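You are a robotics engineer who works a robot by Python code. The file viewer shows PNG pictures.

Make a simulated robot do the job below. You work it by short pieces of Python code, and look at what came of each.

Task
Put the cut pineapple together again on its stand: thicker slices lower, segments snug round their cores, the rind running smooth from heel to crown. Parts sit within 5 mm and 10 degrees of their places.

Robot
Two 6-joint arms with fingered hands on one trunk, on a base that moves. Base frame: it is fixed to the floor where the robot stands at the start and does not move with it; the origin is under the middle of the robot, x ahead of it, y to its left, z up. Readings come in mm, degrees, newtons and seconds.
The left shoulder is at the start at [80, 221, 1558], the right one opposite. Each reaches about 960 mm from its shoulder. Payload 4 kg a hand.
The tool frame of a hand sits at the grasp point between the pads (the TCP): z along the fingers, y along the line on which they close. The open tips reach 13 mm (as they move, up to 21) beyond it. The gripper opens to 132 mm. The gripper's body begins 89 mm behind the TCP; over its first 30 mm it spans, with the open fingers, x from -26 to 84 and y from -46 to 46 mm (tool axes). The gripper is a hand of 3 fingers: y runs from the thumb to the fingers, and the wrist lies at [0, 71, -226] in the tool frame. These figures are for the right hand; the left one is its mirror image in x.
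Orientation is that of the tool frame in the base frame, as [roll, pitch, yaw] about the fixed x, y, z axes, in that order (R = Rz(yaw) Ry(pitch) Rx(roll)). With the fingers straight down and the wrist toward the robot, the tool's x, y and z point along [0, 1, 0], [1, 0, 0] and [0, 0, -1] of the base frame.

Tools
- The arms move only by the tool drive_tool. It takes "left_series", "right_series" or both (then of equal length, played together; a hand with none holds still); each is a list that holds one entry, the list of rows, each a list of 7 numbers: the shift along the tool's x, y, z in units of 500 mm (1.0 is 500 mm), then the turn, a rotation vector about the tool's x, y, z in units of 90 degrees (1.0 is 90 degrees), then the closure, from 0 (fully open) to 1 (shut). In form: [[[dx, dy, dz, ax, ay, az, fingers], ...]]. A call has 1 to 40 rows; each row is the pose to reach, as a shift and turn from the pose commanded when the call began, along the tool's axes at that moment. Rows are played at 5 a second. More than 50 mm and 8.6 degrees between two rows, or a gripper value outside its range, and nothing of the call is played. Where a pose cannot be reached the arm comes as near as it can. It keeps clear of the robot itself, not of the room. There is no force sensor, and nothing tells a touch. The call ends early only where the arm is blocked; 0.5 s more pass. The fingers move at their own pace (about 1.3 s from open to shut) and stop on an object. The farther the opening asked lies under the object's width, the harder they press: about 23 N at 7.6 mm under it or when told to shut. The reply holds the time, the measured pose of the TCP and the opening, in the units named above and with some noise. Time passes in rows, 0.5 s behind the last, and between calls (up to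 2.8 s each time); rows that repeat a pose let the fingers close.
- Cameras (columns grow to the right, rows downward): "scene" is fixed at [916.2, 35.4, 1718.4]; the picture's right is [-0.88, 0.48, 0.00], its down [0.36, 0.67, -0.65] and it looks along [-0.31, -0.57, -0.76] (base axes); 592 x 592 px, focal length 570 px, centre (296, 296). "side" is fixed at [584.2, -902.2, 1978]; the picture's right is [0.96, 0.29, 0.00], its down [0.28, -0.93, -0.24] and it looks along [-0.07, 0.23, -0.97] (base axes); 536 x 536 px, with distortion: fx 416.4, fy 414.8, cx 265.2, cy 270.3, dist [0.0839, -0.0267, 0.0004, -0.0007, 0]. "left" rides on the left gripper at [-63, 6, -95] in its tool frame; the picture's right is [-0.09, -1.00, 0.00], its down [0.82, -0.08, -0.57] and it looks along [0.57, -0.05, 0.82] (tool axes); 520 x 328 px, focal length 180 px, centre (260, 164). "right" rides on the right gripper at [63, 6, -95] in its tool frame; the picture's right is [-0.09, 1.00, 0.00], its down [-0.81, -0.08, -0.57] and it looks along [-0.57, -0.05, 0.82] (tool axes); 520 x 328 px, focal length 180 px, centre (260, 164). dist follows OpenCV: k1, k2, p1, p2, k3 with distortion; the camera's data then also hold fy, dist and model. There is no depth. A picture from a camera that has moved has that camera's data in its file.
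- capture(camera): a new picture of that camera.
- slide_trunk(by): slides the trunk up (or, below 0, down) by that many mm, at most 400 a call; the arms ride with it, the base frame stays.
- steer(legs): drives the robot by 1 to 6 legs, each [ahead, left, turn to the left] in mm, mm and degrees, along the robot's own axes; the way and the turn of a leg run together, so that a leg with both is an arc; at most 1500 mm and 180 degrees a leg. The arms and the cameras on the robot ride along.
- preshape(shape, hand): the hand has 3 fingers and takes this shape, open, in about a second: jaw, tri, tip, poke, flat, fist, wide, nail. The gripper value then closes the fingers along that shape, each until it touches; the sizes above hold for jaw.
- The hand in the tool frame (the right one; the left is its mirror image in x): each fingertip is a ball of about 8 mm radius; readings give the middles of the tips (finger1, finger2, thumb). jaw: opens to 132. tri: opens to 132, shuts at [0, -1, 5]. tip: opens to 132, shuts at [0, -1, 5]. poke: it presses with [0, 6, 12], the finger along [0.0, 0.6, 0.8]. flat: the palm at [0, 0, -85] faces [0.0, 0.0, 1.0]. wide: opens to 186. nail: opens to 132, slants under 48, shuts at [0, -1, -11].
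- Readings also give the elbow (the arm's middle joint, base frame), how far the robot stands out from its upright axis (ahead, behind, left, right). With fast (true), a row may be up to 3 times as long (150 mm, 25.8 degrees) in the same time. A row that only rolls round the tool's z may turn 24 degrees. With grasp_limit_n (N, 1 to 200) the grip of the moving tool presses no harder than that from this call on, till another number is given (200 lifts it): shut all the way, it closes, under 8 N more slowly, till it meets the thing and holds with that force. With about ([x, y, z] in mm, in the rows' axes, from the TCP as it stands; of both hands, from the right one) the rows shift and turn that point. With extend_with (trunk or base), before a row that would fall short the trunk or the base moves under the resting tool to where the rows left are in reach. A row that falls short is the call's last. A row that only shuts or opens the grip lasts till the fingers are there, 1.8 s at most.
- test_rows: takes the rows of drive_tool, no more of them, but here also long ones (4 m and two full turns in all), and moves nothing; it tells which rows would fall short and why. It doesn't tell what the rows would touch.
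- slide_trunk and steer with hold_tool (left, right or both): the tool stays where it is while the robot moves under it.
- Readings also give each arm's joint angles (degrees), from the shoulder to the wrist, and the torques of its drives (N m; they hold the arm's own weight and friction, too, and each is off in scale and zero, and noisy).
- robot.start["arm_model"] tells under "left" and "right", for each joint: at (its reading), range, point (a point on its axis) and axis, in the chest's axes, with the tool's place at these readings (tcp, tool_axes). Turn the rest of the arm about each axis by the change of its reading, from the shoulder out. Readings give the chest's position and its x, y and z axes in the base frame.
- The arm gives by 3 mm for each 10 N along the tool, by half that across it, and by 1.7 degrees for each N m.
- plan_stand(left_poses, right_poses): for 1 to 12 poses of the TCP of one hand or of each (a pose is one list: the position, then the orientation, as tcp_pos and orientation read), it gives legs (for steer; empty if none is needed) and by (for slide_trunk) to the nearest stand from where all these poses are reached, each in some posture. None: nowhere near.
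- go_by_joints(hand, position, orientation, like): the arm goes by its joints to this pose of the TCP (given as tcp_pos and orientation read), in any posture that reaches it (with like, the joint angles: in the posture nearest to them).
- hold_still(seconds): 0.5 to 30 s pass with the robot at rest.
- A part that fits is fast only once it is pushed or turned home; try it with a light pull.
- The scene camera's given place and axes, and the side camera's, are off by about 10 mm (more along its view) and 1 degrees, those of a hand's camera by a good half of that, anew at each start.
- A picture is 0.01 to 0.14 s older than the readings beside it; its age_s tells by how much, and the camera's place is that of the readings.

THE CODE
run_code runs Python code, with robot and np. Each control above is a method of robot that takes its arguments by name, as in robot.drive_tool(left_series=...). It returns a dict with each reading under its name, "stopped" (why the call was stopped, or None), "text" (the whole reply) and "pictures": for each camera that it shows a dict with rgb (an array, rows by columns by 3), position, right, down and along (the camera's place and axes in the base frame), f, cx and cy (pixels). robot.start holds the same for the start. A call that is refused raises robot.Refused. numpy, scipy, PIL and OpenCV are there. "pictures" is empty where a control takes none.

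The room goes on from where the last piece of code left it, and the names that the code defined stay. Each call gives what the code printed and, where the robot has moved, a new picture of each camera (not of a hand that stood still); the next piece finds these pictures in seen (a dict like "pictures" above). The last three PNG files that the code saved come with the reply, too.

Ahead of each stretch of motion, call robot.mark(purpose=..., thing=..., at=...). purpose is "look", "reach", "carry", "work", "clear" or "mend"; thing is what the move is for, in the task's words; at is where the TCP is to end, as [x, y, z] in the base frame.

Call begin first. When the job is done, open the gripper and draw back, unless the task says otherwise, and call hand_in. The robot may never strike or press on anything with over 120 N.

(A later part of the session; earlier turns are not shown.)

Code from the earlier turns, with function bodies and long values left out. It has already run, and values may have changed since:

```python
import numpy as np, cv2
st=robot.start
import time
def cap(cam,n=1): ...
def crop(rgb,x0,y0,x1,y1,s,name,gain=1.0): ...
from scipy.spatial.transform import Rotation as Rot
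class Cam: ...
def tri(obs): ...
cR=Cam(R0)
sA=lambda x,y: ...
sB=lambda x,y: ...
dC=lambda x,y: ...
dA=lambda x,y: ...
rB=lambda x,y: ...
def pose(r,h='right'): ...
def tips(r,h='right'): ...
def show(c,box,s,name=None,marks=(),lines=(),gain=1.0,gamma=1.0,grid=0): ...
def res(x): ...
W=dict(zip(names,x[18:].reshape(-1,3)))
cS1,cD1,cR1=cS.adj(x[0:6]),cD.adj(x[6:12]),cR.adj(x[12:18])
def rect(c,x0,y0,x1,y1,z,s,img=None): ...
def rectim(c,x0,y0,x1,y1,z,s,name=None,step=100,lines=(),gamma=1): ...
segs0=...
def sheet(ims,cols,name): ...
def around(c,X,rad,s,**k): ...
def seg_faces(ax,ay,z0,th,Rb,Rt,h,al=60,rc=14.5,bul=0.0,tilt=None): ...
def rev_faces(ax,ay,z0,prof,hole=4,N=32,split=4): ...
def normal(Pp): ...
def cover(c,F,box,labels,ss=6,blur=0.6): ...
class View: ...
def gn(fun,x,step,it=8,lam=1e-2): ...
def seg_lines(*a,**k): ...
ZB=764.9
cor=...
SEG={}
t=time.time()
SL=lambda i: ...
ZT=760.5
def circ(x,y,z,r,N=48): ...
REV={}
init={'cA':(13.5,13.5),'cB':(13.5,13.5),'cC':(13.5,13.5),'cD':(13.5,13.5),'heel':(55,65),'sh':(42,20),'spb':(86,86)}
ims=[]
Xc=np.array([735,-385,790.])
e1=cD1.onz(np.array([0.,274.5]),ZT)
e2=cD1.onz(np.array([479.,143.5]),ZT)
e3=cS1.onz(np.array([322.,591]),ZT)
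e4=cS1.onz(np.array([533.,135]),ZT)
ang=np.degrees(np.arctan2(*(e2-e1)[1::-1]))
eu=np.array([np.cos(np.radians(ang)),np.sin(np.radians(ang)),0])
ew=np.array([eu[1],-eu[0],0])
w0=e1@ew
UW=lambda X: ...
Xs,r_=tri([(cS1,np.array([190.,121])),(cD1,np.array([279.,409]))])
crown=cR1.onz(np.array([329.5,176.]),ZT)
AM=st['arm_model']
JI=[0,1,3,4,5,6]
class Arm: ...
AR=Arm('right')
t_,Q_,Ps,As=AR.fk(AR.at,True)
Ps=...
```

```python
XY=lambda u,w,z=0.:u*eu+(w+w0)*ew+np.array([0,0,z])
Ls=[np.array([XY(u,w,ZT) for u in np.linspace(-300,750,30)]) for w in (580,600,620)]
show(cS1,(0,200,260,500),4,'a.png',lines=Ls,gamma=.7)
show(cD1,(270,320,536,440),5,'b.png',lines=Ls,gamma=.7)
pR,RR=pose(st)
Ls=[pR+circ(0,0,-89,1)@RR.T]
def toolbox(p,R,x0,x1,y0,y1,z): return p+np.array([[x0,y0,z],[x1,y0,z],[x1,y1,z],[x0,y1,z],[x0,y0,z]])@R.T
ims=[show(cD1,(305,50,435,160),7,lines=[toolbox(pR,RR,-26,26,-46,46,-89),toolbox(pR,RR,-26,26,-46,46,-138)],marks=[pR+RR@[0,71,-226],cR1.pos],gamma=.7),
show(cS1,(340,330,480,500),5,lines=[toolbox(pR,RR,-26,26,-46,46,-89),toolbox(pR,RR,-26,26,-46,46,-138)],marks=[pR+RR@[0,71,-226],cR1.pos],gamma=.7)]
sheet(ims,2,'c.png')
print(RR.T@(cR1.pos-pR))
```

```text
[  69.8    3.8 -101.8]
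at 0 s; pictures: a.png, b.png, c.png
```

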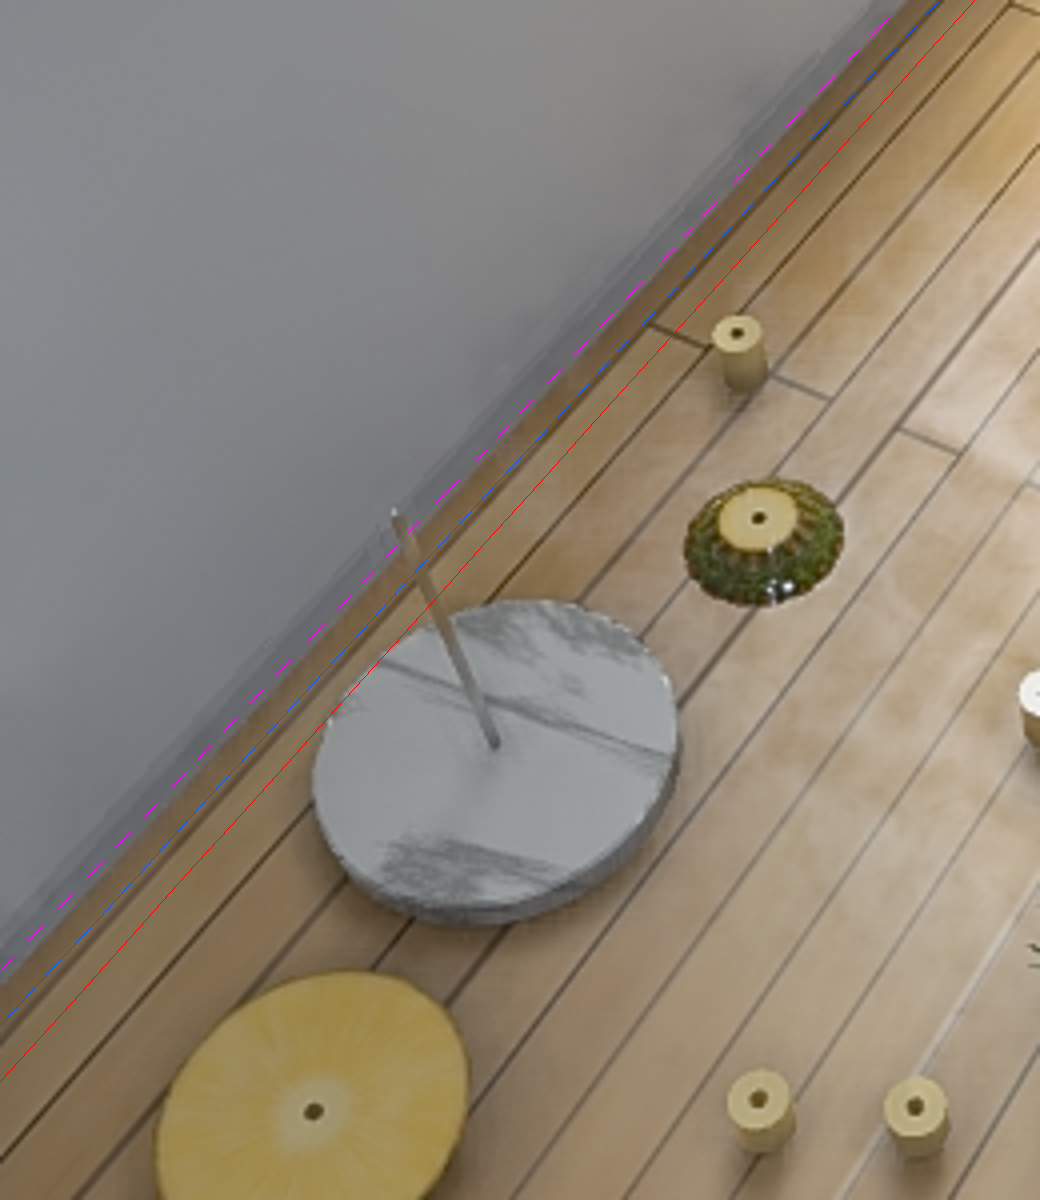

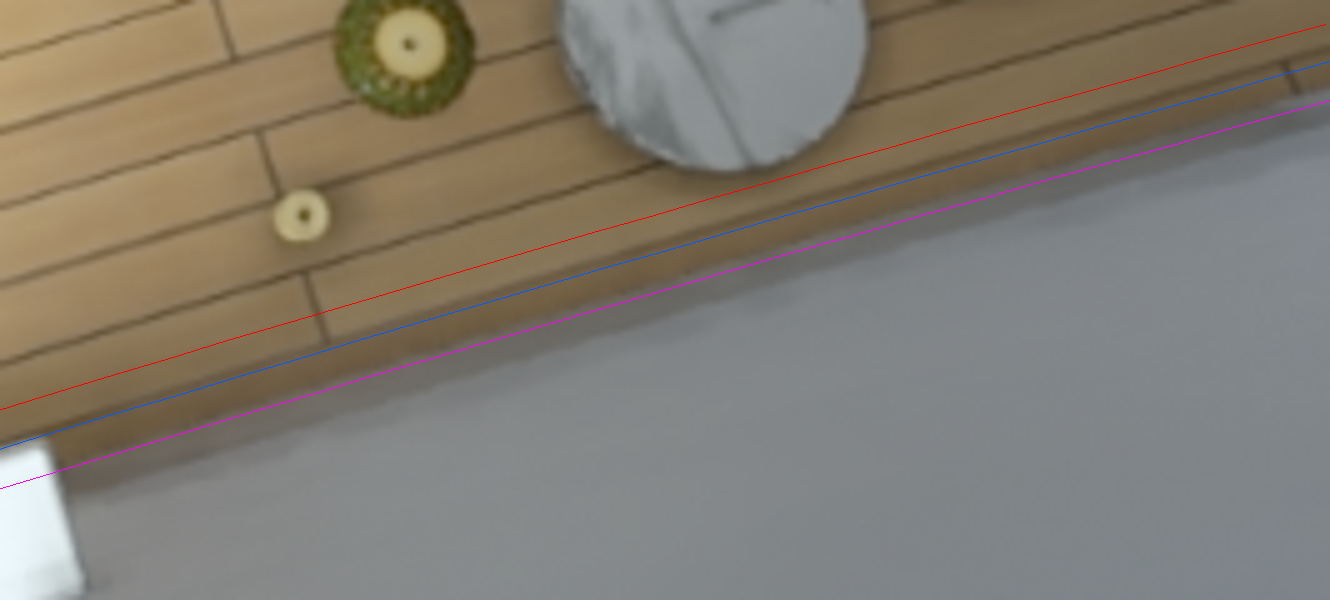

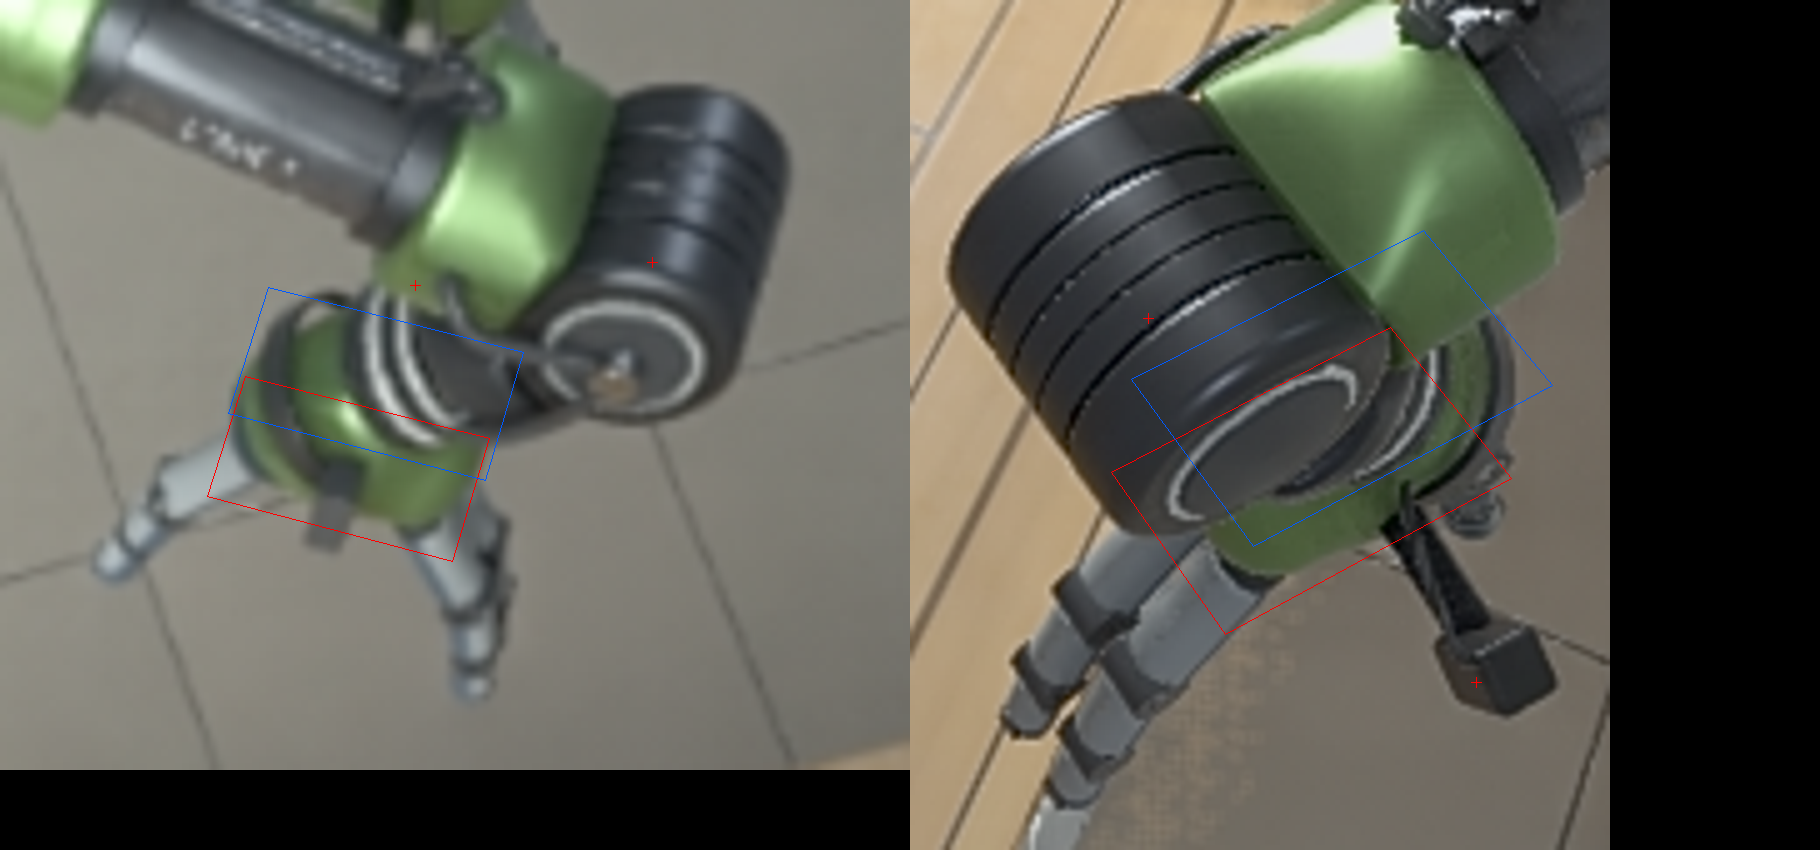

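```python
WN=ang-90   # world azimuth of the wall normal
Rz=lambda a:Rot.from_euler('z',a,degrees=True).as_matrix()
Ry=lambda a:Rot.from_euler('y',a,degrees=True).as_matrix()
Rx=lambda a:Rot.from_euler('x',a,degrees=True).as_matrix()
dirv=lambda a:np.array([np.cos(np.radians(a)),np.sin(np.radians(a)),0.])
def ori(xaz,lean=0):
    "fingers down, tool x toward world azimuth xaz; lean>0 leans the hand toward +x (camera low), <0 toward -x"
    return Rz(xaz)@Ry(lean)@Rx(180)
SP=np.array([933.4,-647.5,0.])
def chest(us,rel,zc,gap=60):
    hd=ang+rel; ext=145*(abs(np.cos(np.radians(rel)))+abs(np.sin(np.radians(rel))))+110
    R=Rz(hd); sh=R@[80,-221,0]; c=XY(us-sh@eu,-ext-gap); return c+R@[5.6,-1.1,0]+[0,0,zc],R,c
def wristik(arm,p,R,cp,cR_,q0=None):
    pc=cR_.T@(p-cp); Rc=cR_.T@R
    if q0 is None:
        wv=pc+Rc@[0,71,-226]-arm.P[1]; az=np.degrees(np.arctan2(wv[1],wv[0])); 
        if np.linalg.norm(wv)>721: return None,False
        f=-Rc[:,1]; rho=(np.degrees(np.arctan2(f[1],f[0]))-az+180)%360-180
        j7=(rho%360)-180
        d=np.linalg.norm(wv); bend=np.degrees(np.arccos(np.clip((d*d-377**2-344**2)/(2*377*344),-1,1))); el=np.degrees(np.arcsin(-wv[2]/d))
        q0=[-az,38.8+(45.2-(el+bend*.48)),bend+12,0,-90,j7]
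    return arm.ik(pc,Rc,q0)
KP={}
KP['heel']=(np.r_[REV['heel'][:2],775],ori(WN+200,25))
KP['heelP']=(SP+[0,0,795],ori(WN+200,25)); KP['heelT']=(SP+[0,0,985],ori(WN+200,25))
KP['cA']=(np.r_[REV['cA'][:2],785],ori(WN+200,23))
for b,o,l,z in((180,2,8,830),(300,2,8,830),(60,1,30,830),(180,2,0,915),(300,2,0,915),(60,1,0,915)):
    KP['P%d_%d'%(b,z)]=(SP+dirv(WN+b)*40+[0,0,z],ori(WN+b,l) if o==2 else ori(WN+b+180,-l))
for i in (0,2,5,6,9,10,11):
    p=np.r_[SEG[i][:2],788]+dirv(SEG[i][2])*38
    KP['s%d_2'%i]=(p,ori(SEG[i][2],8)); KP['s%d_1'%i]=(p,ori(SEG[i][2]+180,-30 if i in(5,6,10,11) else 0))
def feas(p,R,us,rel,zc):
    cp,cR_,_=chest(us,rel,zc); q,ok=wristik(AR,p,R,cp,cR_)
    if not ok: return -99,None
    m=AR.margin(q); m[2]=min(m[2],q[2]-22); return m.min(),q
t=time.time()
US=np.arange(-600,701,50)
for rel in(-25,):
  for zc in (1200,1280,1360):
    print('rel',rel,'zc',zc,' '.join('%4d'%u for u in US))
    for k,(p,R) in KP.items():
        print('%-15s'%k,' '.join('%4d'%m if m>0 else '   .' for m in [feas(p,R,u,rel,zc)[0] for u in US]))
print(time.time()-t)
```

```text
6    1    .    .    .    .    .    .    .    .    .    .    .    .    .    .    .    .    .    .    .    .    .    .    .    .
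s11_2              8    .    .    .    .    .    .    .    .    .    .    .    .    .    .    .    .    .    .    .    .    .    .    .    .    .    .
s11_1             21   16   13    9    5    2    .    .    .    .    .    .    .    .    .    .    .    .    .    .    .    .    .    .    .    .    .
rel -25 zc 1280 -600 -550 -500 -450 -400 -350 -300 -250 -200 -150 -100  -50    0   50  100  150  200  250  300  350  400  450  500  550  600  650  700
heel               .    .    .    .    .    .    .    .    .    .    .    .    .    .    .    .   22   27   26   27   29   32    .    .    .    .    .
heelP              .    .    .    .    .    .    .    .    .    .    .    .    .   18   30   30   31   33    .    .    .    .    .    .    .    .    .
heelT              .    .    .    .    .    .    .    .    .    .    .    6   15   12   11   11   12    .    .    .    .    .    .    .    .    .    .
cA                 .    .    .    .    .    .    .    .    .   12   26   35   37    .    .    .    .    .    .    .    .    .    .    .    .    .    .
P180_830           .    .    .    .    .    .    .    .    .    .    .    .    .    .    7    4    3    4    5    7   10   12    .    .    .    .    .
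P300_830           .    .    .    .    .    .    .    .    .    .    .    .    .    .    .    .    .    .    .    .    .    .    .    .    .    .    .
P60_830            .    .    .    .    .    .    .    .    .    .    .    .    .    .    .    .    .    .    .    .    .    .    .    .    .    .    .
P180_915           .    .    .    .    .    .    .    .    .    .    .    .    .    .    .    .    .    .    .    .    .    .    .    .    .    .    .
P300_915           .    .    .    .    .    .    .    .    .    .    .    .    .    .    .    .    .    .    .    .    .    .    .    .    .    .    .
P60_915            .    .    .    .    .    .    .    .    .    .    .    .    .    .    .    .    .    .    .    .    .    .    .    .    .    .    .
s0_2               .    .    .    .    .    .    .    .    .    .    2    9    .    .    .    .    .    .    .    .    .    .    .    .    .    .    .
s0_1               .    .    .    .    .    .    .    .    .    4    .    .    .    .    .    .    .    .    .    .    .    .    .    .    .    .    .
s2_2               .    .    .    3    .    .    .    .    1    4    7    .    .    .    .    .    .    .    .    .    .    .    .    .    .    .    .
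s2_1               .    .    .    .    .    .    .    .    .    5    1    .    .    .    .    .    .    .    .    .    .    .    .    .    .    .    .
s5_2              10    9    7    7    8    9   11    .    .    .    .    .    .    .    .    .    .    .    .    .    .    .    .    .    .    .    .
s5_1               .    .    .    .   33   29   24   19   14    8    4    0    .    .    .    .    .    .    .    .    .    .    .    .    .    .    .
s6_2               .    .    3    8    .    .    .    .    .    .    .    .    .    .    .    .    .    .    .    .    .    .    .    .    .    .    .
s6_1               .   21   19   17    8    0    .    .    .    .    .    .    .    .    .    .    .    .    .    .    .    .    .    .    .    .    .
s9_2               4    8    .    .    .    .    .    .    .    .    .    .    .    .    .    .    .    .    .    .    .    .    .    .    .    .    .
s9_1               1    .    .    .    .    .    .    .    .    .    .    .    .    .    .    .    .    .    .    .    .    .    .    .    .    .    .
s10_2              .    .    .    .    .    .    .    .    .    .    .    .    .    .    .    .    .    .    .    .    .    .    .    .    .    .    .
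s10_1             20   15    9    5    0    .    .    .    .    .    .    .    .    .    .    .    .    .    .    .    .    .    .    .    .    .    .
s11_2             16   18    .    .    .    .    .    .    .    .    .    .    .    .    .    .    .    .    .    .    .    .    .    .    .    .    .
s11_1             29   25   21   17   13   10    7    5    4    2    .    .    .    .    .    .    .    .    .    .    .    .    .    .    .    .    .
rel -25 zc 1360 -600 -550 -500 -450 -400 -350 -300 -250 -200 -150 -100  -50    0   50  100  150  200  250  300  350  400  450  500  550  600  650  700
heel               .    .    .    .    .    .    .    .    .    .    .    .    .    .    .    .    .   16   30   37   39   41   44    .    .    .    .
heelP              .    .    .    .    .    .    .    .    .    .    .    .    .    .    .   25   35   41   45    .    .    .    .    .    .    .    .
heelT              .    .    .    .    .    .    .    .    .    .    .    .   21   19   18   18   19   20    .    .    .    .    .    .    .    .    .
cA                 .    .    .    .    .    .    .    .    .    .    .   15   25    .    .    .    .    .    .    .    .    .    .    .    .    .    .
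P180_830           .    .    .    .    .    .    .    .    .    .    .    .    .    .    .   11   14   14   15   16   19   22    .    .    .    .    .
P300_830           .    .    .    .    .    .    .    .    .    .    .    .    .    .    .    .    .    .    .    .    .    .    .    .    .    .    .
P60_830            .    .    .    .    .    .    .    .    .    .    .    .    .    .    .    .    .    .    .    .    .    .    .    .    .    .    .
P180_915           .    .    .    .    .    .    .    .    .    .    .    .    .    .    .    4    1    1    2    3    6    8    .    .    .    .    .
P300_915           .    .    .    .    .    .    .    .    .    .    .    .    .    .    .    .    .    .    .    .    .    .    .    .    .    .    .
P60_915            .    .    .    .    .    .    .    .    .    .    .    .    .    .    .    .    .    .    .    .    .    .    .    .    .    .    .
s0_2               .    .    .    .    .    .    .    .    .    4   12   21    .    .    .    .    .    .    .    .    .    .    .    .    .    .    .
s0_1               .    .    .    .    .    .    .    .    .   15    7    .    .    .    .    .    .    .    .    .    .    .    .    .    .    .    .
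s2_2               .    .    .    3   11    8    8    9   11   14   17   21    .    .    .    .    .    .    .    .    .    .    .    .    .    .    .
s2_1               .    .    .    .    .    .    .    .    .   15   10    6    2    .    .    .    .    .    .    .    .    .    .    .    .    .    .
s5_2               .   10   18   17   17   19   21   24    .    .    .    .    .    .    .    .    .    .    .    .    .    .    .    .    .    .    .
s5_1               .    .    .    .   43   38   33   28   22   17   12    8    5    3    .    .    .    .    .    .    .    .    .    .    .    .    .
s6_2               6    9   13   18    .    .    .    .    .    .    .    .    .    .    .    .    .    .    .    .    .    .    .    .    .    .    .
s6_1               .   34   32   26   17    9    2    .    .    .    .    .    .    .    .    .    .    .    .    .    .    .    .    .    .    .    .
s9_2              13   18    .    .    .    .    .    .    .    .    .    .    .    .    .    .    .    .    .    .    .    .    .    .    .    .    .
s9_1              10    6    1    .    .    .    .    .    .    .    .    .    .    .    .    .    .    .    .    .    .    .    .    .    .    .    .
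s10_2             23    .    .    .    .    .    .    .    .    .    .    .    .    .    .    .    .    .    .    .    .    .    .    .    .    .    .
s10_1             29   23   18   13    9    5    2    1    .    .    .    .    .    .    .    .    .    .    .    .    .    .    .    .    .    .    .
s11_2             27   28    .    .    .    .    .    .    .    .    .    .    .    .    .    .    .    .    .    .    .    .    .    .    .    .    .
s11_1             39   34   30   25   22   18   15   11    6    .    .    .    .    .    .    .    .    .    .    .    .    .    .    .    .    .    .
3.898189067840576
at 0 s; pictures: none, as the robot has not moved
```

```python
wrap=lambda a:(a+180)%360-180
def rotax(a,deg):
    th=np.radians(deg); K=np.array([[0,-a[2],a[1]],[a[2],0,-a[0]],[-a[1],a[0],0]]); return np.eye(3)+np.sin(th)*K+(1-np.cos(th))*K@K
WT=AR.R0.T@(AR.P[4]-AR.tcp); print(WT)
_u=AR.P[2]-AR.P[1]; _f=AR.P[4]-AR.P[2]; LU=np.hypot(_u[0],_u[2]); LF=np.hypot(_f[0],_f[2]); aU=np.degrees(np.arctan2(_u[2],_u[0])); aF=np.degrees(np.arctan2(_f[2],_f[0]))
def aik(pc,Rc,flip=False):
    wv=pc+Rc@WT-AR.P[1]; d=np.linalg.norm(wv)
    if d>LU+LF: return None
    az=np.degrees(np.arctan2(wv[1],wv[0])); el=np.degrees(np.arcsin(wv[2]/d))
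    bend=np.degrees(np.arccos((d*d-LU**2-LF**2)/(2*LU*LF))); a1=el-np.degrees(np.arccos((d*d+LU**2-LF**2)/(2*LU*d)))
    q=np.zeros(6); q[0]=-az; q[1]=AR.at[1]+a1-aU; q[2]=AR.at[2]+bend-(aF-aU)
    R3=rotax(AR.A[0],q[0])@rotax(AR.A[1],q[1]-AR.at[1])@rotax(AR.A[2],q[2]-AR.at[2])
    M=R3.T@Rc@AR.R0.T@rotax(AR.A[4],AR.at[4])   # = R(a5,q5) R(a6,q6) R(a5,q7)
    B=np.stack([AR.A[3],AR.A[4],np.cross(AR.A[3],AR.A[4])],1); M=B.T@M@B
    q6=-np.degrees(np.arccos(np.clip(M[0,0],-1,1))); s=np.sin(np.radians(q6))
    q5=np.degrees(np.arctan2(M[1,0]/s,-M[2,0]/s)); q7=np.degrees(np.arctan2(M[0,1]/s,M[0,2]/s))
    if flip: q5,q6,q7=wrap(q5+180),-q6,wrap(q7+180)
    q[3:]=q5,q6,q7; return q
qt=np.array([30,20,60,35,-80,120.]); print(aik(*AR.fk(qt)),AR.lim.T)
def feas(p,R,us,rel,zc,gap=60):
    cp,cR_,_=chest(us,rel,zc,gap); q=aik(cR_.T@(p-cp),cR_.T@R)
    if q is None: return -99,None
    m=AR.margin(q); m[2]=min(m[2],q[2]-22); return m.min(),q
for k in ('heel','P300_830','P60_830'):
    for u in (200,300,400,500,600): print(k,u,feas(*KP[k],u,-25,1280))
```

```text
[  -0.1   70.7 -225.6]
[ 29.9  20.   60.   35.  -80.  120. ] [[-107.  -66.    2. -164. -115. -172.]
 [ 107.  124.  147.  164.  115.  172.]]
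heel 200 (np.float64(22.57291032633269), array([ 21.2,  42.8,  44.6, -46.1, -86.2, -54.3]))
heel 300 (np.float64(26.957689435973563), array([ 28.6,  28.8,  68.8, -45.2, -88. , -66.8]))
heel 400 (np.float64(29.680275396595164), array([ 37.7,  19.8,  82.7, -43. , -85.3, -76.7]))
heel 500 (np.float64(34.78809588534733), array([ 48.7,  14. ,  91. , -39.1, -80.2, -86.4]))
heel 600 (np.float64(41.05291542045265), array([ 61. ,  11.3,  94.7, -33.5, -73.9, -96.8]))
P300_830 200 (np.float64(9.06586151962125), array([ 53.5,  37.5,  66.3,  19.1, -68. , 162.9]))
P300_830 300 (np.float64(17.579896964295983), array([ 63.1,  35.4,  70. ,  24.4, -72.9, 154.4]))
P300_830 400 (np.float64(26.54879754495434), array([ 72.8,  36.3,  68.4,  29.3, -76.5, 145.5]))
P300_830 500 (np.float64(24.943527577683454), array([ 82.1,  40.4,  61.2,  33.5, -78.5, 135.9]))
P300_830 600 (np.float64(16.51060117354396), array([ 90.5,  48.8,  45.7,  37. , -77.6, 124.7]))
P60_830 200 (-99, None)
P60_830 300 (-99, None)
P60_830 400 (np.float64(15.377484048795097), array([  48.7,   50.7,   37.4,  -48.1,  -79.2, -139.2]))
P60_830 500 (np.float64(22.652398326922054), array([  57.4,   44.6,   48.9,  -45.8,  -76.6, -149.3]))
P60_830 600 (np.float64(15.1189234009002), array([  66.4,   43.2,   51.4,  -43.1,  -71. , -156.9]))
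at 0 s; pictures: none, as the robot has not moved
```

```python
US=np.arange(-800,901,20)
def rng(p,R,rel,zc,mm=7):
    ok=np.array([feas(p,R,u,rel,zc)[0]>=mm for u in US]); o=[]; i=0
    while i<len(US):
        if ok[i]:
            j=i
            while j+1<len(US) and ok[j+1]: j+=1
            o.append('%d..%d'%(US[i],US[j])); i=j
        i+=1
    return ','.join(o)
for rel in(-20,-40):
    print('rel',rel,UW(chest(0,rel,0)[2]))
    for k,(p,R) in KP.items(): print('%-10s'%k,' | '.join('%-22s'%rng(p,R,rel,zc) for zc in(1250,1330,1410)))
```

```text
rel -20 [   0.4 -355.8]
heel       160..880               | 200..880               | 280..880              
heelP      0..720                 | 60..720                | 140..720              
heelT      -60..720               | -40..720               | 0..720                
cA         -180..500              | -120..500              | 0..380                
P180_830   420..780               | 120..780               | 180..780              
P300_830   200..640               | 160..620               | 120..520              
P60_830    320..640               | 420..740               |                       
P180_915   600..800               | 500..800               | 160..200,300..800     
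P300_915   240..660               | 200..660               | 180..660              
P60_915    80..600                | 100..620               | 160..640              
s0_2                              | -100..100              | -560..-560,-160..100  
s0_1       -760..-200             | -720..-120             | -660..-60             
s2_2       -40..260               | -460..-440,-180..260   | -400..260             
s2_1       -580..-220             | -540..-120             | -480..20              
s5_2       -620..-580,-300..140   | -580..140              | -520..140             
s5_1       -780..-180             | -740..-80              | -660..-40             
s6_2       -420..-160             | -520..-160             | -800..-160            
s6_1       -800..-420             | -800..-360             | -800..-340            
s9_2       -520..-260             | -620..-260             | -800..-260            
s9_1       -800..-720             | -800..-600             | -800..-500            
s10_2      -660..-180             | -800..-180             | -800..-180            
s10_1      -800..-520             | -800..-420             | -800..-360            
s11_2      -800..-100             | -760..-100             | -680..-100            
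s11_1      -800..-360             | -800..-280             | -800..-280            
rel -40 [  80.8 -374.3]
heel       180..900               | 240..900               | 320..900              
heelP      40..860                | 100..800               | 200..700              
heelT      -20..900               | 0..900                 | 40..860               
cA         -140..520              | -60..440               | 120..260              
P180_830   120..120,360..860      | 160..800               | 260..720              
P300_830   180..620               | 120..540               | 260..380              
P60_830    420..740               |                        |                       
P180_915   560..840               | 440..820               | 220..760              
P300_915   220..720               | 200..680               | 160..620              
P60_915    120..620               | 160..640               | 220..680              
s0_2       -40..-20,20..240       | -100..240              | -540..-540,-200..240  
s0_1       -740..-220             | -700..-140             | -660..-60             
s2_2       -80..520               | -440..-340,-280..520   | -380..500             
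s2_1       -560..-220             | -500..-100             | -440..40,300..300     
s5_2       -580..-500,-400..420   | -540..360              | -480..300             
s5_1       -760..-160             | -700..-60              | -640..140             
s6_2       -420..40               | -560..40               | -800..40              
s6_1       -800..-420             | -800..-360             | -800..-280            
s9_2       -520..-40              | -660..-40              | -800..-40             
s9_1       -800..-720             | -800..-600             | -800..-480            
s10_2      -800..100              | -800..40               | -800..-20             
s10_1      -800..-500             | -800..-400             | -800..-180            
s11_2      -780..20               | -720..-20              | -620..-120            
s11_1      -800..-320,-100..-100  | -800..-160             | -800..-260
at 0 s; pictures: none, as the robot has not moved
```

```python
for q in ([240,93.],[311,29.],[170,146.],[60,240.]): print('front at floor',UW(cR1.onz(np.array(q),0)),'if z=300',UW(cR1.onz(np.array(q),300)))
for q in ([243,138.],[378,30.]): print('handle if z=700',UW(cR1.onz(np.array(q),700)))
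for q in ([333,591.],[400,440],[500,220.]): print('scene front at floor',UW(cS1.onz(np.array(q,float),0)))
cL=Cam(st['pictures']['left'])
for q in ([265,217.],[165,255],[440,162],[175,42],[215,2],[60,60]): print('left cam floor',cL.onz(np.array(q,float),0))
def rrect(z,hx=255,hy=255,r=110):
    o=[]
    for k,(sx,sy) in enumerate(((1,1),(-1,1),(-1,-1),(1,-1))):
        for a in np.linspace(0,90,8): o.append([sx*(hx-r),sy*(hy-r),z]+r*dirv(90*k+a))
    return np.array(o+[o[0]])
show(cD1,(120,70,300,230),6,'a.png',lines=[rrect(30),rrect(230)],gamma=.6)
show(cS1,(300,120,592,592),2.5,'b.png',lines=[rrect(30),rrect(230),np.array([XY(u,0,0) for u in range(-800,700,100)])],gamma=.6)
show(cL,(0,0,520,328),2.5,'c.png',gamma=.8)
```

```text
front at floor [171.1  26.7] if z=300 [242.3 -12.1]
front at floor [620.9  22.8] if z=300 [562.8 -14.9]
front at floor [-420.5  -15.4] if z=300 [-179.1  -42.1]
front at floor [-2230.    -61.7] if z=300 [-1468.1   -75.2]
handle if z=700 [280.2   7.8]
handle if z=700 [564.8   0.2]
scene front at floor [372.3  28.2]
scene front at floor [-134.5   28. ]
scene front at floor [-1338.8    18.2]
left cam floor [ 400.4 1224.7    0. ]
left cam floor [1444.8 1979.2    0. ]
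left cam floor [-786.4  504.3    0. ]
left cam floor [982.2 -47.3   0. ]
left cam floor [ 780.3 -213.     0. ]
left cam floor [1581.8   85.4    0. ]
at 0 s; pictures: a.png, b.png, c.png
```

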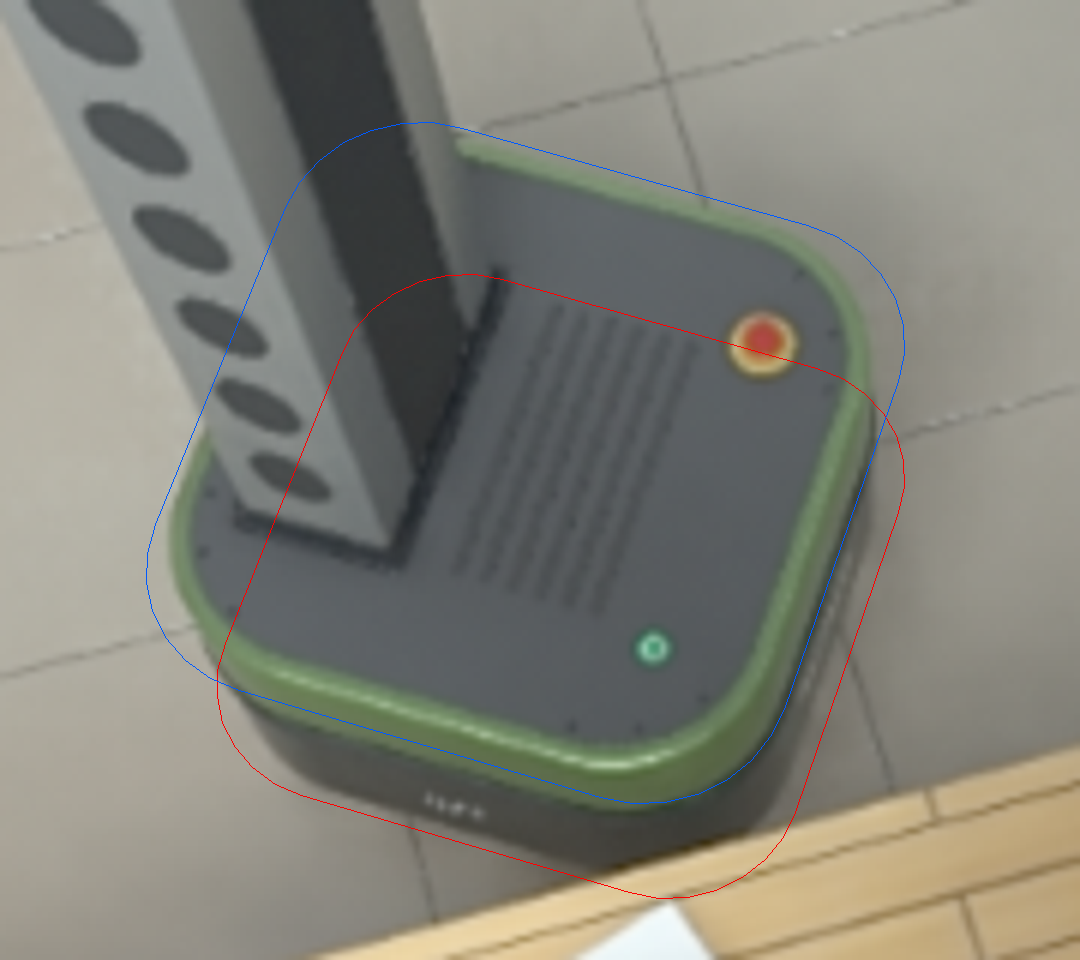

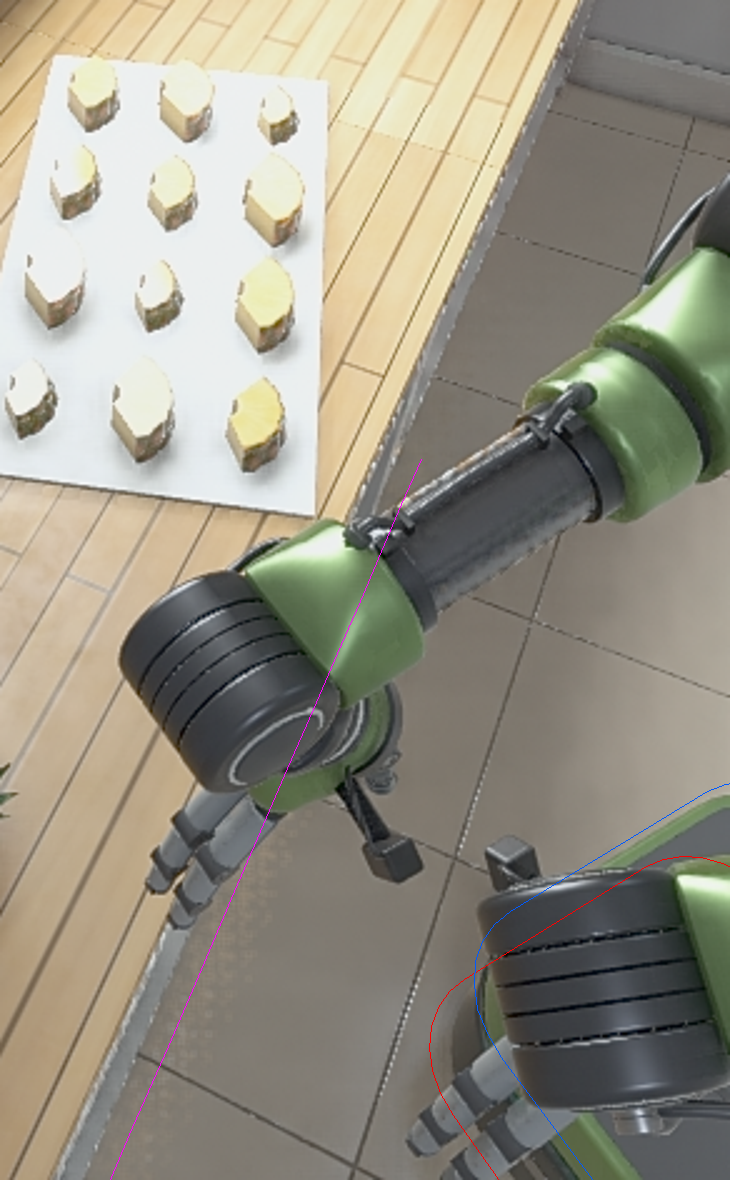

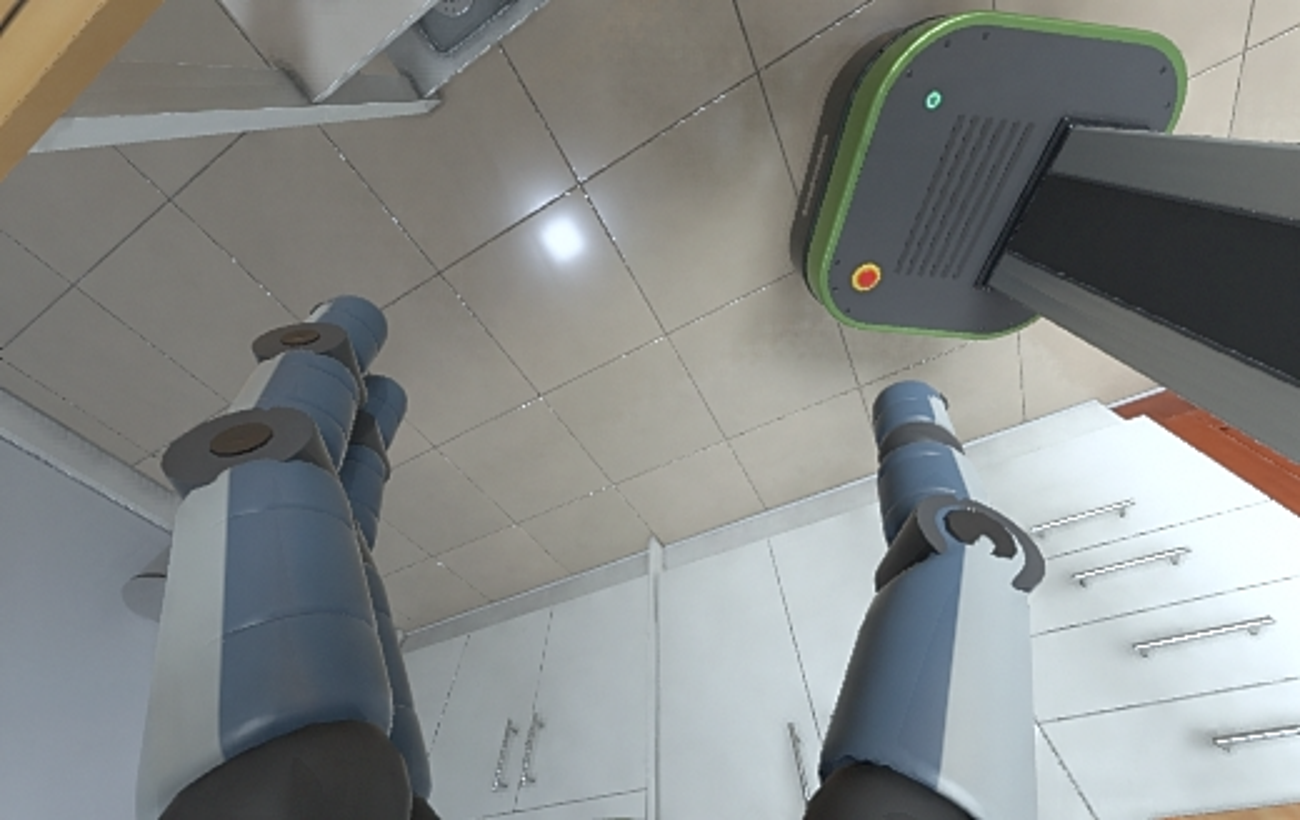

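```python
from scipy.spatial.transform import Slerp
cur=dict(st); LOG=[]
def upd(r,tag=''):
    global cur
    for k,v in r.items():
        if k!='pictures': cur[k]=v
    LOG.append((tag,r)); p,R=pose(cur)
    print(tag,'t',cur['clock'],'stop',r.get('stopped'),'tcp',p,'ori',cur['right_orientation'],'w',cur['right_gripper_width'],'tips',cur['right_fingertips'],'q',np.array(cur['right_joint angles'])[JI],'base',cur['robot x, y, heading'],'chest',cur['chest position'])
    if r.get('stopped'): print(r['text'][:600])
    return r
def chestnow(): return np.array(cur['chest position'],float),np.array(cur['chest axes'],float).T
def path(wps,smooth=3.0,vmax=45,wmax=8.0):
    "wps: (pos,R,grip[,speed in mm per row]); returns poses at 5 a second, corners rounded"
    ts=[0.]
    for a,b in zip(wps[:-1],wps[1:]):
        v=b[3] if len(b)>3 else vmax
        ts.append(ts[-1]+max(np.linalg.norm(b[0]-a[0])/v,np.degrees(Rot.from_matrix(a[1].T@b[1]).magnitude())/wmax,abs(b[2]-a[2])*7,1e-3))
    ts=np.array(ts); n=int(np.ceil(ts[-1]+smooth)); k=(n-smooth)/ts[-1]; ts*=k
    sl=Slerp(ts,Rot.from_matrix([w[1] for w in wps])); Pp=np.array([w[0] for w in wps]); G=np.array([w[2] for w in wps]); out=[]
    for i in range(1,n+1):
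        tt=np.clip(i-np.linspace(0,smooth,15),0,ts[-1])
        out.append((np.array([np.interp(tt,ts,Pp[:,j]).mean() for j in range(3)]),sl(tt).mean().as_matrix(),float(np.interp(tt,ts,G).mean())))
    return out
def rows(ps,p0,R0): return [[*map(float,R0.T@(p-p0)/500),*map(float,Rot.from_matrix(R0.T@R).as_rotvec(degrees=True)/90),float(np.clip(g,0,1))] for p,R,g in ps]
WB=-350.
def baseat(us): return XY(us-np.array([80,-221,0])@eu,WB)
def chestat(us,zc): return baseat(us)+[5.6,-1.1,zc],np.eye(3)
OBS={k:(REV[k][:2].copy(),ZT,REV[k][2],max(REV[k][3:5])) for k in('cA','cB','cC','cD','heel','sh')}
OBS['stand']=(SP[:2],ZT,780,86); OBS['spike']=(SP[:2],780,962,2.5); OBS['crown']=(np.array([727.,-397]),ZT,875,48)
def handspheres(half):
    S=[]
    for x in(-14,0,14):
        for y in(-34,-17,0,17,34):
            for z in(-101,-114,-127): S.append((x,y,z,12))
    S+=[(74,6,-104,15),(55,6,-112,9),(38,6,-120,9)]
    for t in(0,.35,.7): S.append((0,71*t,-140-86*t,38))
    S.append((0,71,-226,64))
    for x,sg in((12,1),(-12,1),(0,-1)):
        S+=[(x,sg*half,5,8),(x,sg*(half+1),-12,10),(x,sg*(half*.8+12),-38,11),(x,sg*(half*.4+22),-62,11)]
    return np.array(S,float)
def check(ps,ch=None,half=74,skip=(),quiet=False):
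    cp,cR_=ch or chestnow(); best={}; Q=[]; HS=handspheres(half)
    for i,(p,R,*_) in enumerate(ps):
        q=aik(cR_.T@(p-cp),cR_.T@R)
        if q is None: print('row',i,'out of reach'); return None
        Q.append(q); J=AR.fk(q,True)[2]@cR_.T+cp
        C=np.r_[p+HS[:,:3]@R.T,[J[2]],[J[3]+(J[4]-J[3])*t for t in(0,.3,.6)]]; r=np.r_[HS[:,3],75,60,50,50]
        d={'table':C[:,2]-r-ZT,'wall':617-(C@ew-w0)-r,'sill':np.hypot(np.hypot(np.maximum(575-(C@ew-w0),0),np.maximum(C@eu+10,0)),np.maximum(abs(C[:,2]-1068)-15,0))-r}
        for k,(xy,z0,z1,rr) in OBS.items():
            if k not in skip: d[k]=np.hypot(np.maximum(np.linalg.norm(C[:,:2]-xy,axis=1)-rr,0),np.maximum(C[:,2]-z1,0))-r
        for k,v in d.items():
            j=v.argmin()
            if k not in best or v[j]<best[k][0]: best[k]=(v[j],i,j)
    Q=np.array(Q); M=np.array([AR.margin(q) for q in Q])
    if not quiet:
        print(' n',len(ps),'margins',M.min(0),'minJ4 %.0f'%Q[:,2].min(),'maxstep',np.abs(np.diff(Q,axis=0)).max() .round(0) if len(Q)>1 else 0,'qend',Q[-1])
        nm=lambda j:'palm' if j<45 else 'cam' if j<48 else 'flange' if j<51 else 'wrist' if j==51 else 'finger' if j<64 else 'arm'
        print(' clear',{k:'%.0f %s r%d'%(v[0],nm(v[2]),v[1]) for k,v in best.items() if v[0]<45})
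    return Q
def test(ps,**k):
    r=robot.test_rows(right_series=[rows(ps,*pose(cur))[:40]],**k); print(' test:',r['text'][:400])
def play(ps,tag='',ref=None,**k):
    while ps:
        n=len(ps) if len(ps)<=40 else (len(ps)+1)//2
        p0,R0=ref or pose(cur)
        r=upd(robot.drive_tool(right_series=[rows(ps[:n],p0,R0)],**k),tag); ref=ps[n-1][:2]; ps=ps[n:]
        if r.get('stopped'): break
    return r
a=np.array([np.r_[(lambda p:np.r_[p['position'],p['along']*1000,p['right']*1000])(robot.capture(camera='right')['pictures']['right'])] for i in range(6)])
print(a)
for us in (300,400):
  for zc in (1300,1340):
    print(us,zc,baseat(us))
    for lam in (200,):
        Rh=ori(WN+lam,24); check([(np.r_[REV['heel'][:2],779],Rh),(np.r_[REV['heel'][:2],990],Rh),(SP+[0,0,990],Rh),(SP+[0,0,798],Rh)],chestat(us,zc),half=80,skip=('heel',))
```

```text
[[ 606.5 -159.7 1036.3  -54.5 -571.2 -819.   995.8  -91.7   -2.4]
 [ 606.5 -159.7 1036.3  -54.5 -571.2 -819.   995.8  -91.7   -2.4]
 [ 606.5 -159.7 1036.3  -54.5 -571.2 -819.   995.8  -91.7   -2.4]
 [ 606.5 -159.7 1036.3  -54.5 -571.2 -819.   995.8  -91.7   -2.4]
 [ 606.5 -159.7 1036.3  -54.5 -571.2 -819.   995.8  -91.7   -2.4]
 [ 606.5 -159.7 1036.3  -54.5 -571.2 -819.   995.8  -91.7   -2.4]]
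300 1300 [419.3  13.5   0. ]
 n 4 margins [ 67.7  86.8  49.4 115.9   6.4  69.6] minJ4 67 maxstep 22.0 qend [ 39.3  22.1  80.1 -39.6 -79.2 -84.8]
 clear {'table': '1 finger r0', 'stand': '1 finger r3', 'spike': '14 palm r3', 'crown': '19 arm r3'}
300 1340 [419.3  13.5   0. ]
 n 4 margins [ 67.7  87.8  51.6 117.    9.8  73.1] minJ4 59 maxstep 27.0 qend [ 39.3  21.8  73.9 -40.6 -74.2 -80.5]
 clear {'table': '1 finger r0', 'stand': '1 finger r3', 'spike': '14 palm r3'}
400 1300 [502.4  69.    0. ]
 n 4 margins [ 56.7  84.9  44.9 118.7   7.7  61.7] minJ4 81 maxstep 23.0 qend [ 50.3  18.9  84.8 -34.9 -73.9 -94.5]
 clear {'table': '1 finger r0', 'stand': '1 finger r3', 'spike': '14 palm r3', 'crown': '13 arm r3'}
400 1340 [502.4  69.    0. ]
 n 4 margins [ 56.7  84.4  47.1 119.7  11.5  64.7] minJ4 75 maxstep 24.0 qend [ 50.3  18.4  78.9 -36.1 -68.6 -90.6]
 clear {'table': '1 finger r0', 'stand': '1 finger r3', 'spike': '14 palm r3', 'crown': '39 arm r3'}
at 0 s; pictures: none, as the robot has not moved
```

```python
Rh=ori(WN+200,24); B1=baseat(330); print(B1)
p0,R0_=pose(cur); tgt=np.r_[REV['heel'][:2],1075]-B1
mid=Slerp([0,1],Rot.from_matrix([R0_,Rh]))(.55).as_matrix()
ps=path([(p0,R0_,0),(p0+(tgt-p0)*[.4,.4,.15],mid,0),(tgt,Rh,0)],vmax=38,wmax=7)
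Q=check(ps); print(Q[:,4])
pl,Rl=pose(cur,'left'); shl=np.array([80,221,0.]); n=len(ps)
sm=lambda t:t*t*(3-2*t)
psl=[(shl+Rz(42*sm((i+1)/n))@(pl-shl),Rz(42*sm((i+1)/n))@Rl,0) for i in range(n)]
print(np.linalg.norm(np.diff([q[0] for q in psl],axis=0),axis=1).max(),psl[-1][0],UW(psl[-1][0]+B1))
r=robot.test_rows(right_series=[rows(ps,p0,R0_)],left_series=[rows(psl,pl,Rl)]); print(r['text'])
```

```text
[444.2  30.1   0. ]
 n 14 margins [ 84.9  83.4  31.6 119.6  -0.2  98.8] minJ4 34 maxstep 7.0 qend [ 22.1  25.9  77.8 -44.4 -91.4 -73.2]
 clear {}
[-113.9 -114.7 -115.2 -114.8 -113.3 -111.3 -109.2 -107.  -104.5 -101.3  -97.6  -94.4  -92.3  -91.4]
43.01242150253221 [615.6 352.8 967.6] [1094.  -301.6]
right hand would fall short: row 3, 4 (row 3: joint 5 at its end (1 is at the shoulder); short by 20.0 mm and 5.0 degrees; another posture of the arm reaches the last pose; with extend_with the robot looks for a place from which the rows are in reach)
left fingertips at the last pose, as now bent (base frame): [[677.0, 394.0, 964.0], [661.0, 412.0, 964.0], [558.0, 303.0, 965.0]]
right fingertips at the last pose, as now bent (base frame): [[645.0, -468.0, 1068.0], [663.0, -481.0, 1078.0], [566.0, -595.0, 1074.0]]
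at 0 s; pictures: scene, side
```

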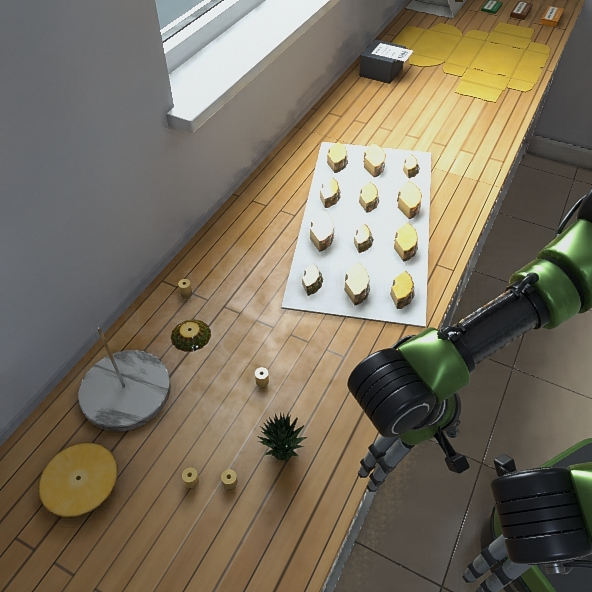

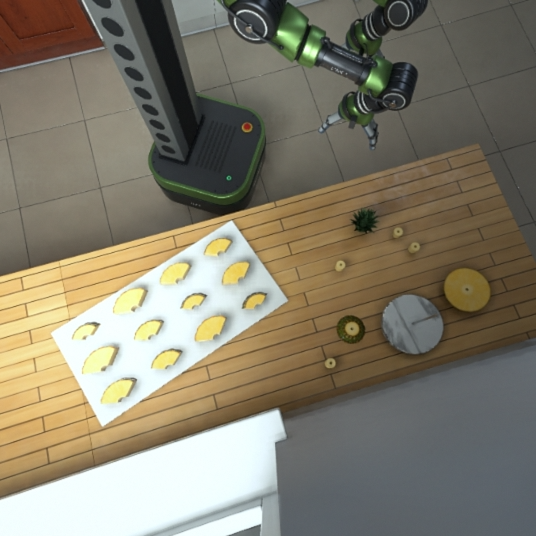

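```python
def qof(p,R,ch=None):
    cp,cR_=ch or chestnow(); return aik(cR_.T@(p-cp),cR_.T@R)
def fkw(q,ch=None):
    cp,cR_=ch or chestnow(); t,R=AR.fk(q); return cp+cR_@t,cR_@R
def jwps(qs,g0,g1,ch=None,n=10):
    Qs=np.concatenate([np.linspace(a,b,n,endpoint=False) for a,b in zip(qs[:-1],qs[1:])]+[[qs[-1]]])
    return [(*fkw(q,ch),g) for q,g in zip(Qs,np.linspace(g0,g1,len(Qs)))]
ps=path(jwps([qof(p0,R0_),qof(tgt,Rh)],0,0),vmax=36,wmax=6.5); check(ps); n=len(ps)
psl=[(shl+Rz(42*sm((i+1)/n))@(pl-shl),Rz(42*sm((i+1)/n))@Rl,0) for i in range(n)]
r=robot.test_rows(right_series=[rows(ps,p0,R0_)],left_series=[rows(psl,pl,Rl)]); print(r['text'])
HV=[]   # hand views: (tool pose reading, camera as given, clock)
def snap(n=3,tag=''):
    p=cap('right',n); HV.append(dict(pose=pose(cur),cam=Cam(p),tips=np.array(cur['right_fingertips']),tag=tag,base=list(cur['robot x, y, heading']))); return len(HV)-1
HV.append(dict(pose=pose(st),cam=cR,tips=np.array(st['right_fingertips']),tag='start',base=[0,0,0]))
def goto(us):
    b=np.array(cur['robot x, y, heading']); d=Rz(b[2]).T@(baseat(us)-[b[0],b[1],0])
    return upd(robot.steer(legs=[[float(d[0]),float(d[1]),float(-b[2]) if abs(b[2])>1.5 else 0.]]),'steer')
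if 'short' not in r['text']:
    robot.mark(purpose='reach',thing='heel',at=[1056,-505,780])
    upd(robot.drive_tool(right_series=[rows(ps,p0,R0_)],left_series=[rows(psl,pl,Rl)]),'arms'); snap()
    goto(330); snap()
    print(cur['text'])
```

```text
n 14 margins [ 84.9  83.2  31.4 119.6   1.7  98.8] minJ4 33 maxstep 7.0 qend [ 22.1  25.9  77.8 -44.4 -91.5 -73.2]
 clear {}
every row is in reach
left fingertips at the last pose, as now bent (base frame): [[677.0, 394.0, 964.0], [661.0, 412.0, 964.0], [558.0, 303.0, 965.0]]
right fingertips at the last pose, as now bent (base frame): [[645.0, -468.0, 1068.0], [663.0, -481.0, 1078.0], [566.0, -595.0, 1074.0]]
arms t 4.1 stop None tcp [ 608.6 -532.6 1078. ] ori [180.0, 23.9, 143.6] w 131.7 tips [[11.7, 74.4, 5.1], [-12.0, 73.2, 5.2], [0.4, -74.8, 3.6]] q [ 22.2  25.   80.  -44.4 -92.2 -74. ] base [-0.1, 1.2, -0.2] chest [4.7, 0.3, 1558.3]
steer t 7.7 stop None tcp [1050.2 -505.9 1078.6] ori [-180.0, 24.0, 143.5] w 131.7 tips [[11.7, 74.4, 5.1], [-12.0, 73.2, 5.2], [0.4, -74.8, 3.6]] q [ 22.2  24.8  80.3 -44.4 -92.4 -74. ] base [447.6, 34.0, -0.3] chest [447.1, 29.6, 1557.9]
clock: 7.7
left_tcp_pos: [1057.1, 380.4, 969.5]
left_orientation: [-179.9, -0.1, 131.6]
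left_gripper_width: 131.8
left_shape: jaw
left_fingertips: [[-11.5, 74.5, 5.5], [11.8, 73.9, 5.4], [-0.1, -75.4, 4.1]]
left_joint angles: [17.2, 42.9, 0.0, 34.4, 17.2, -113.5, 26.4]
left_joint torques: [-2.9, 21.42, 0.24, 4.55, 0.29, -0.47, -0.07]
left_elbow: [798.7, 334.0, 1310.1]
right_tcp_pos: [1050.2, -505.9, 1078.6]
right_orientation: [-180.0, 24.0, 143.5]
right_gripper_width: 131.7
right_shape: jaw
right_fingertips: [[11.7, 74.4, 5.1], [-12.0, 73.2, 5.2], [0.4, -74.8, 3.6]]
right_joint angles: [22.2, 24.8, 0.0, 80.3, -44.4, -92.4, -74.0]
right_joint torques: [-0.98, 17.12, 0.32, 8.45, -0.78, 0.49, -0.02]
right_elbow: [700.0, -265.1, 1230.1]
trunk travel left (down, up): [-811.0, 29.0]
robot x, y, heading: [447.6, 34.0, -0.3]
stands out: [727.0, 290.0, 457.0, 610.0]
chest position: [447.1, 29.6, 1557.9]
chest axes: [[1.0, -0.0049, -0.0022], [0.0049, 1.0, 0.0004], [0.0022, -0.0004, 1.0]]
at 8 s; pictures: scene, right, left, side
```

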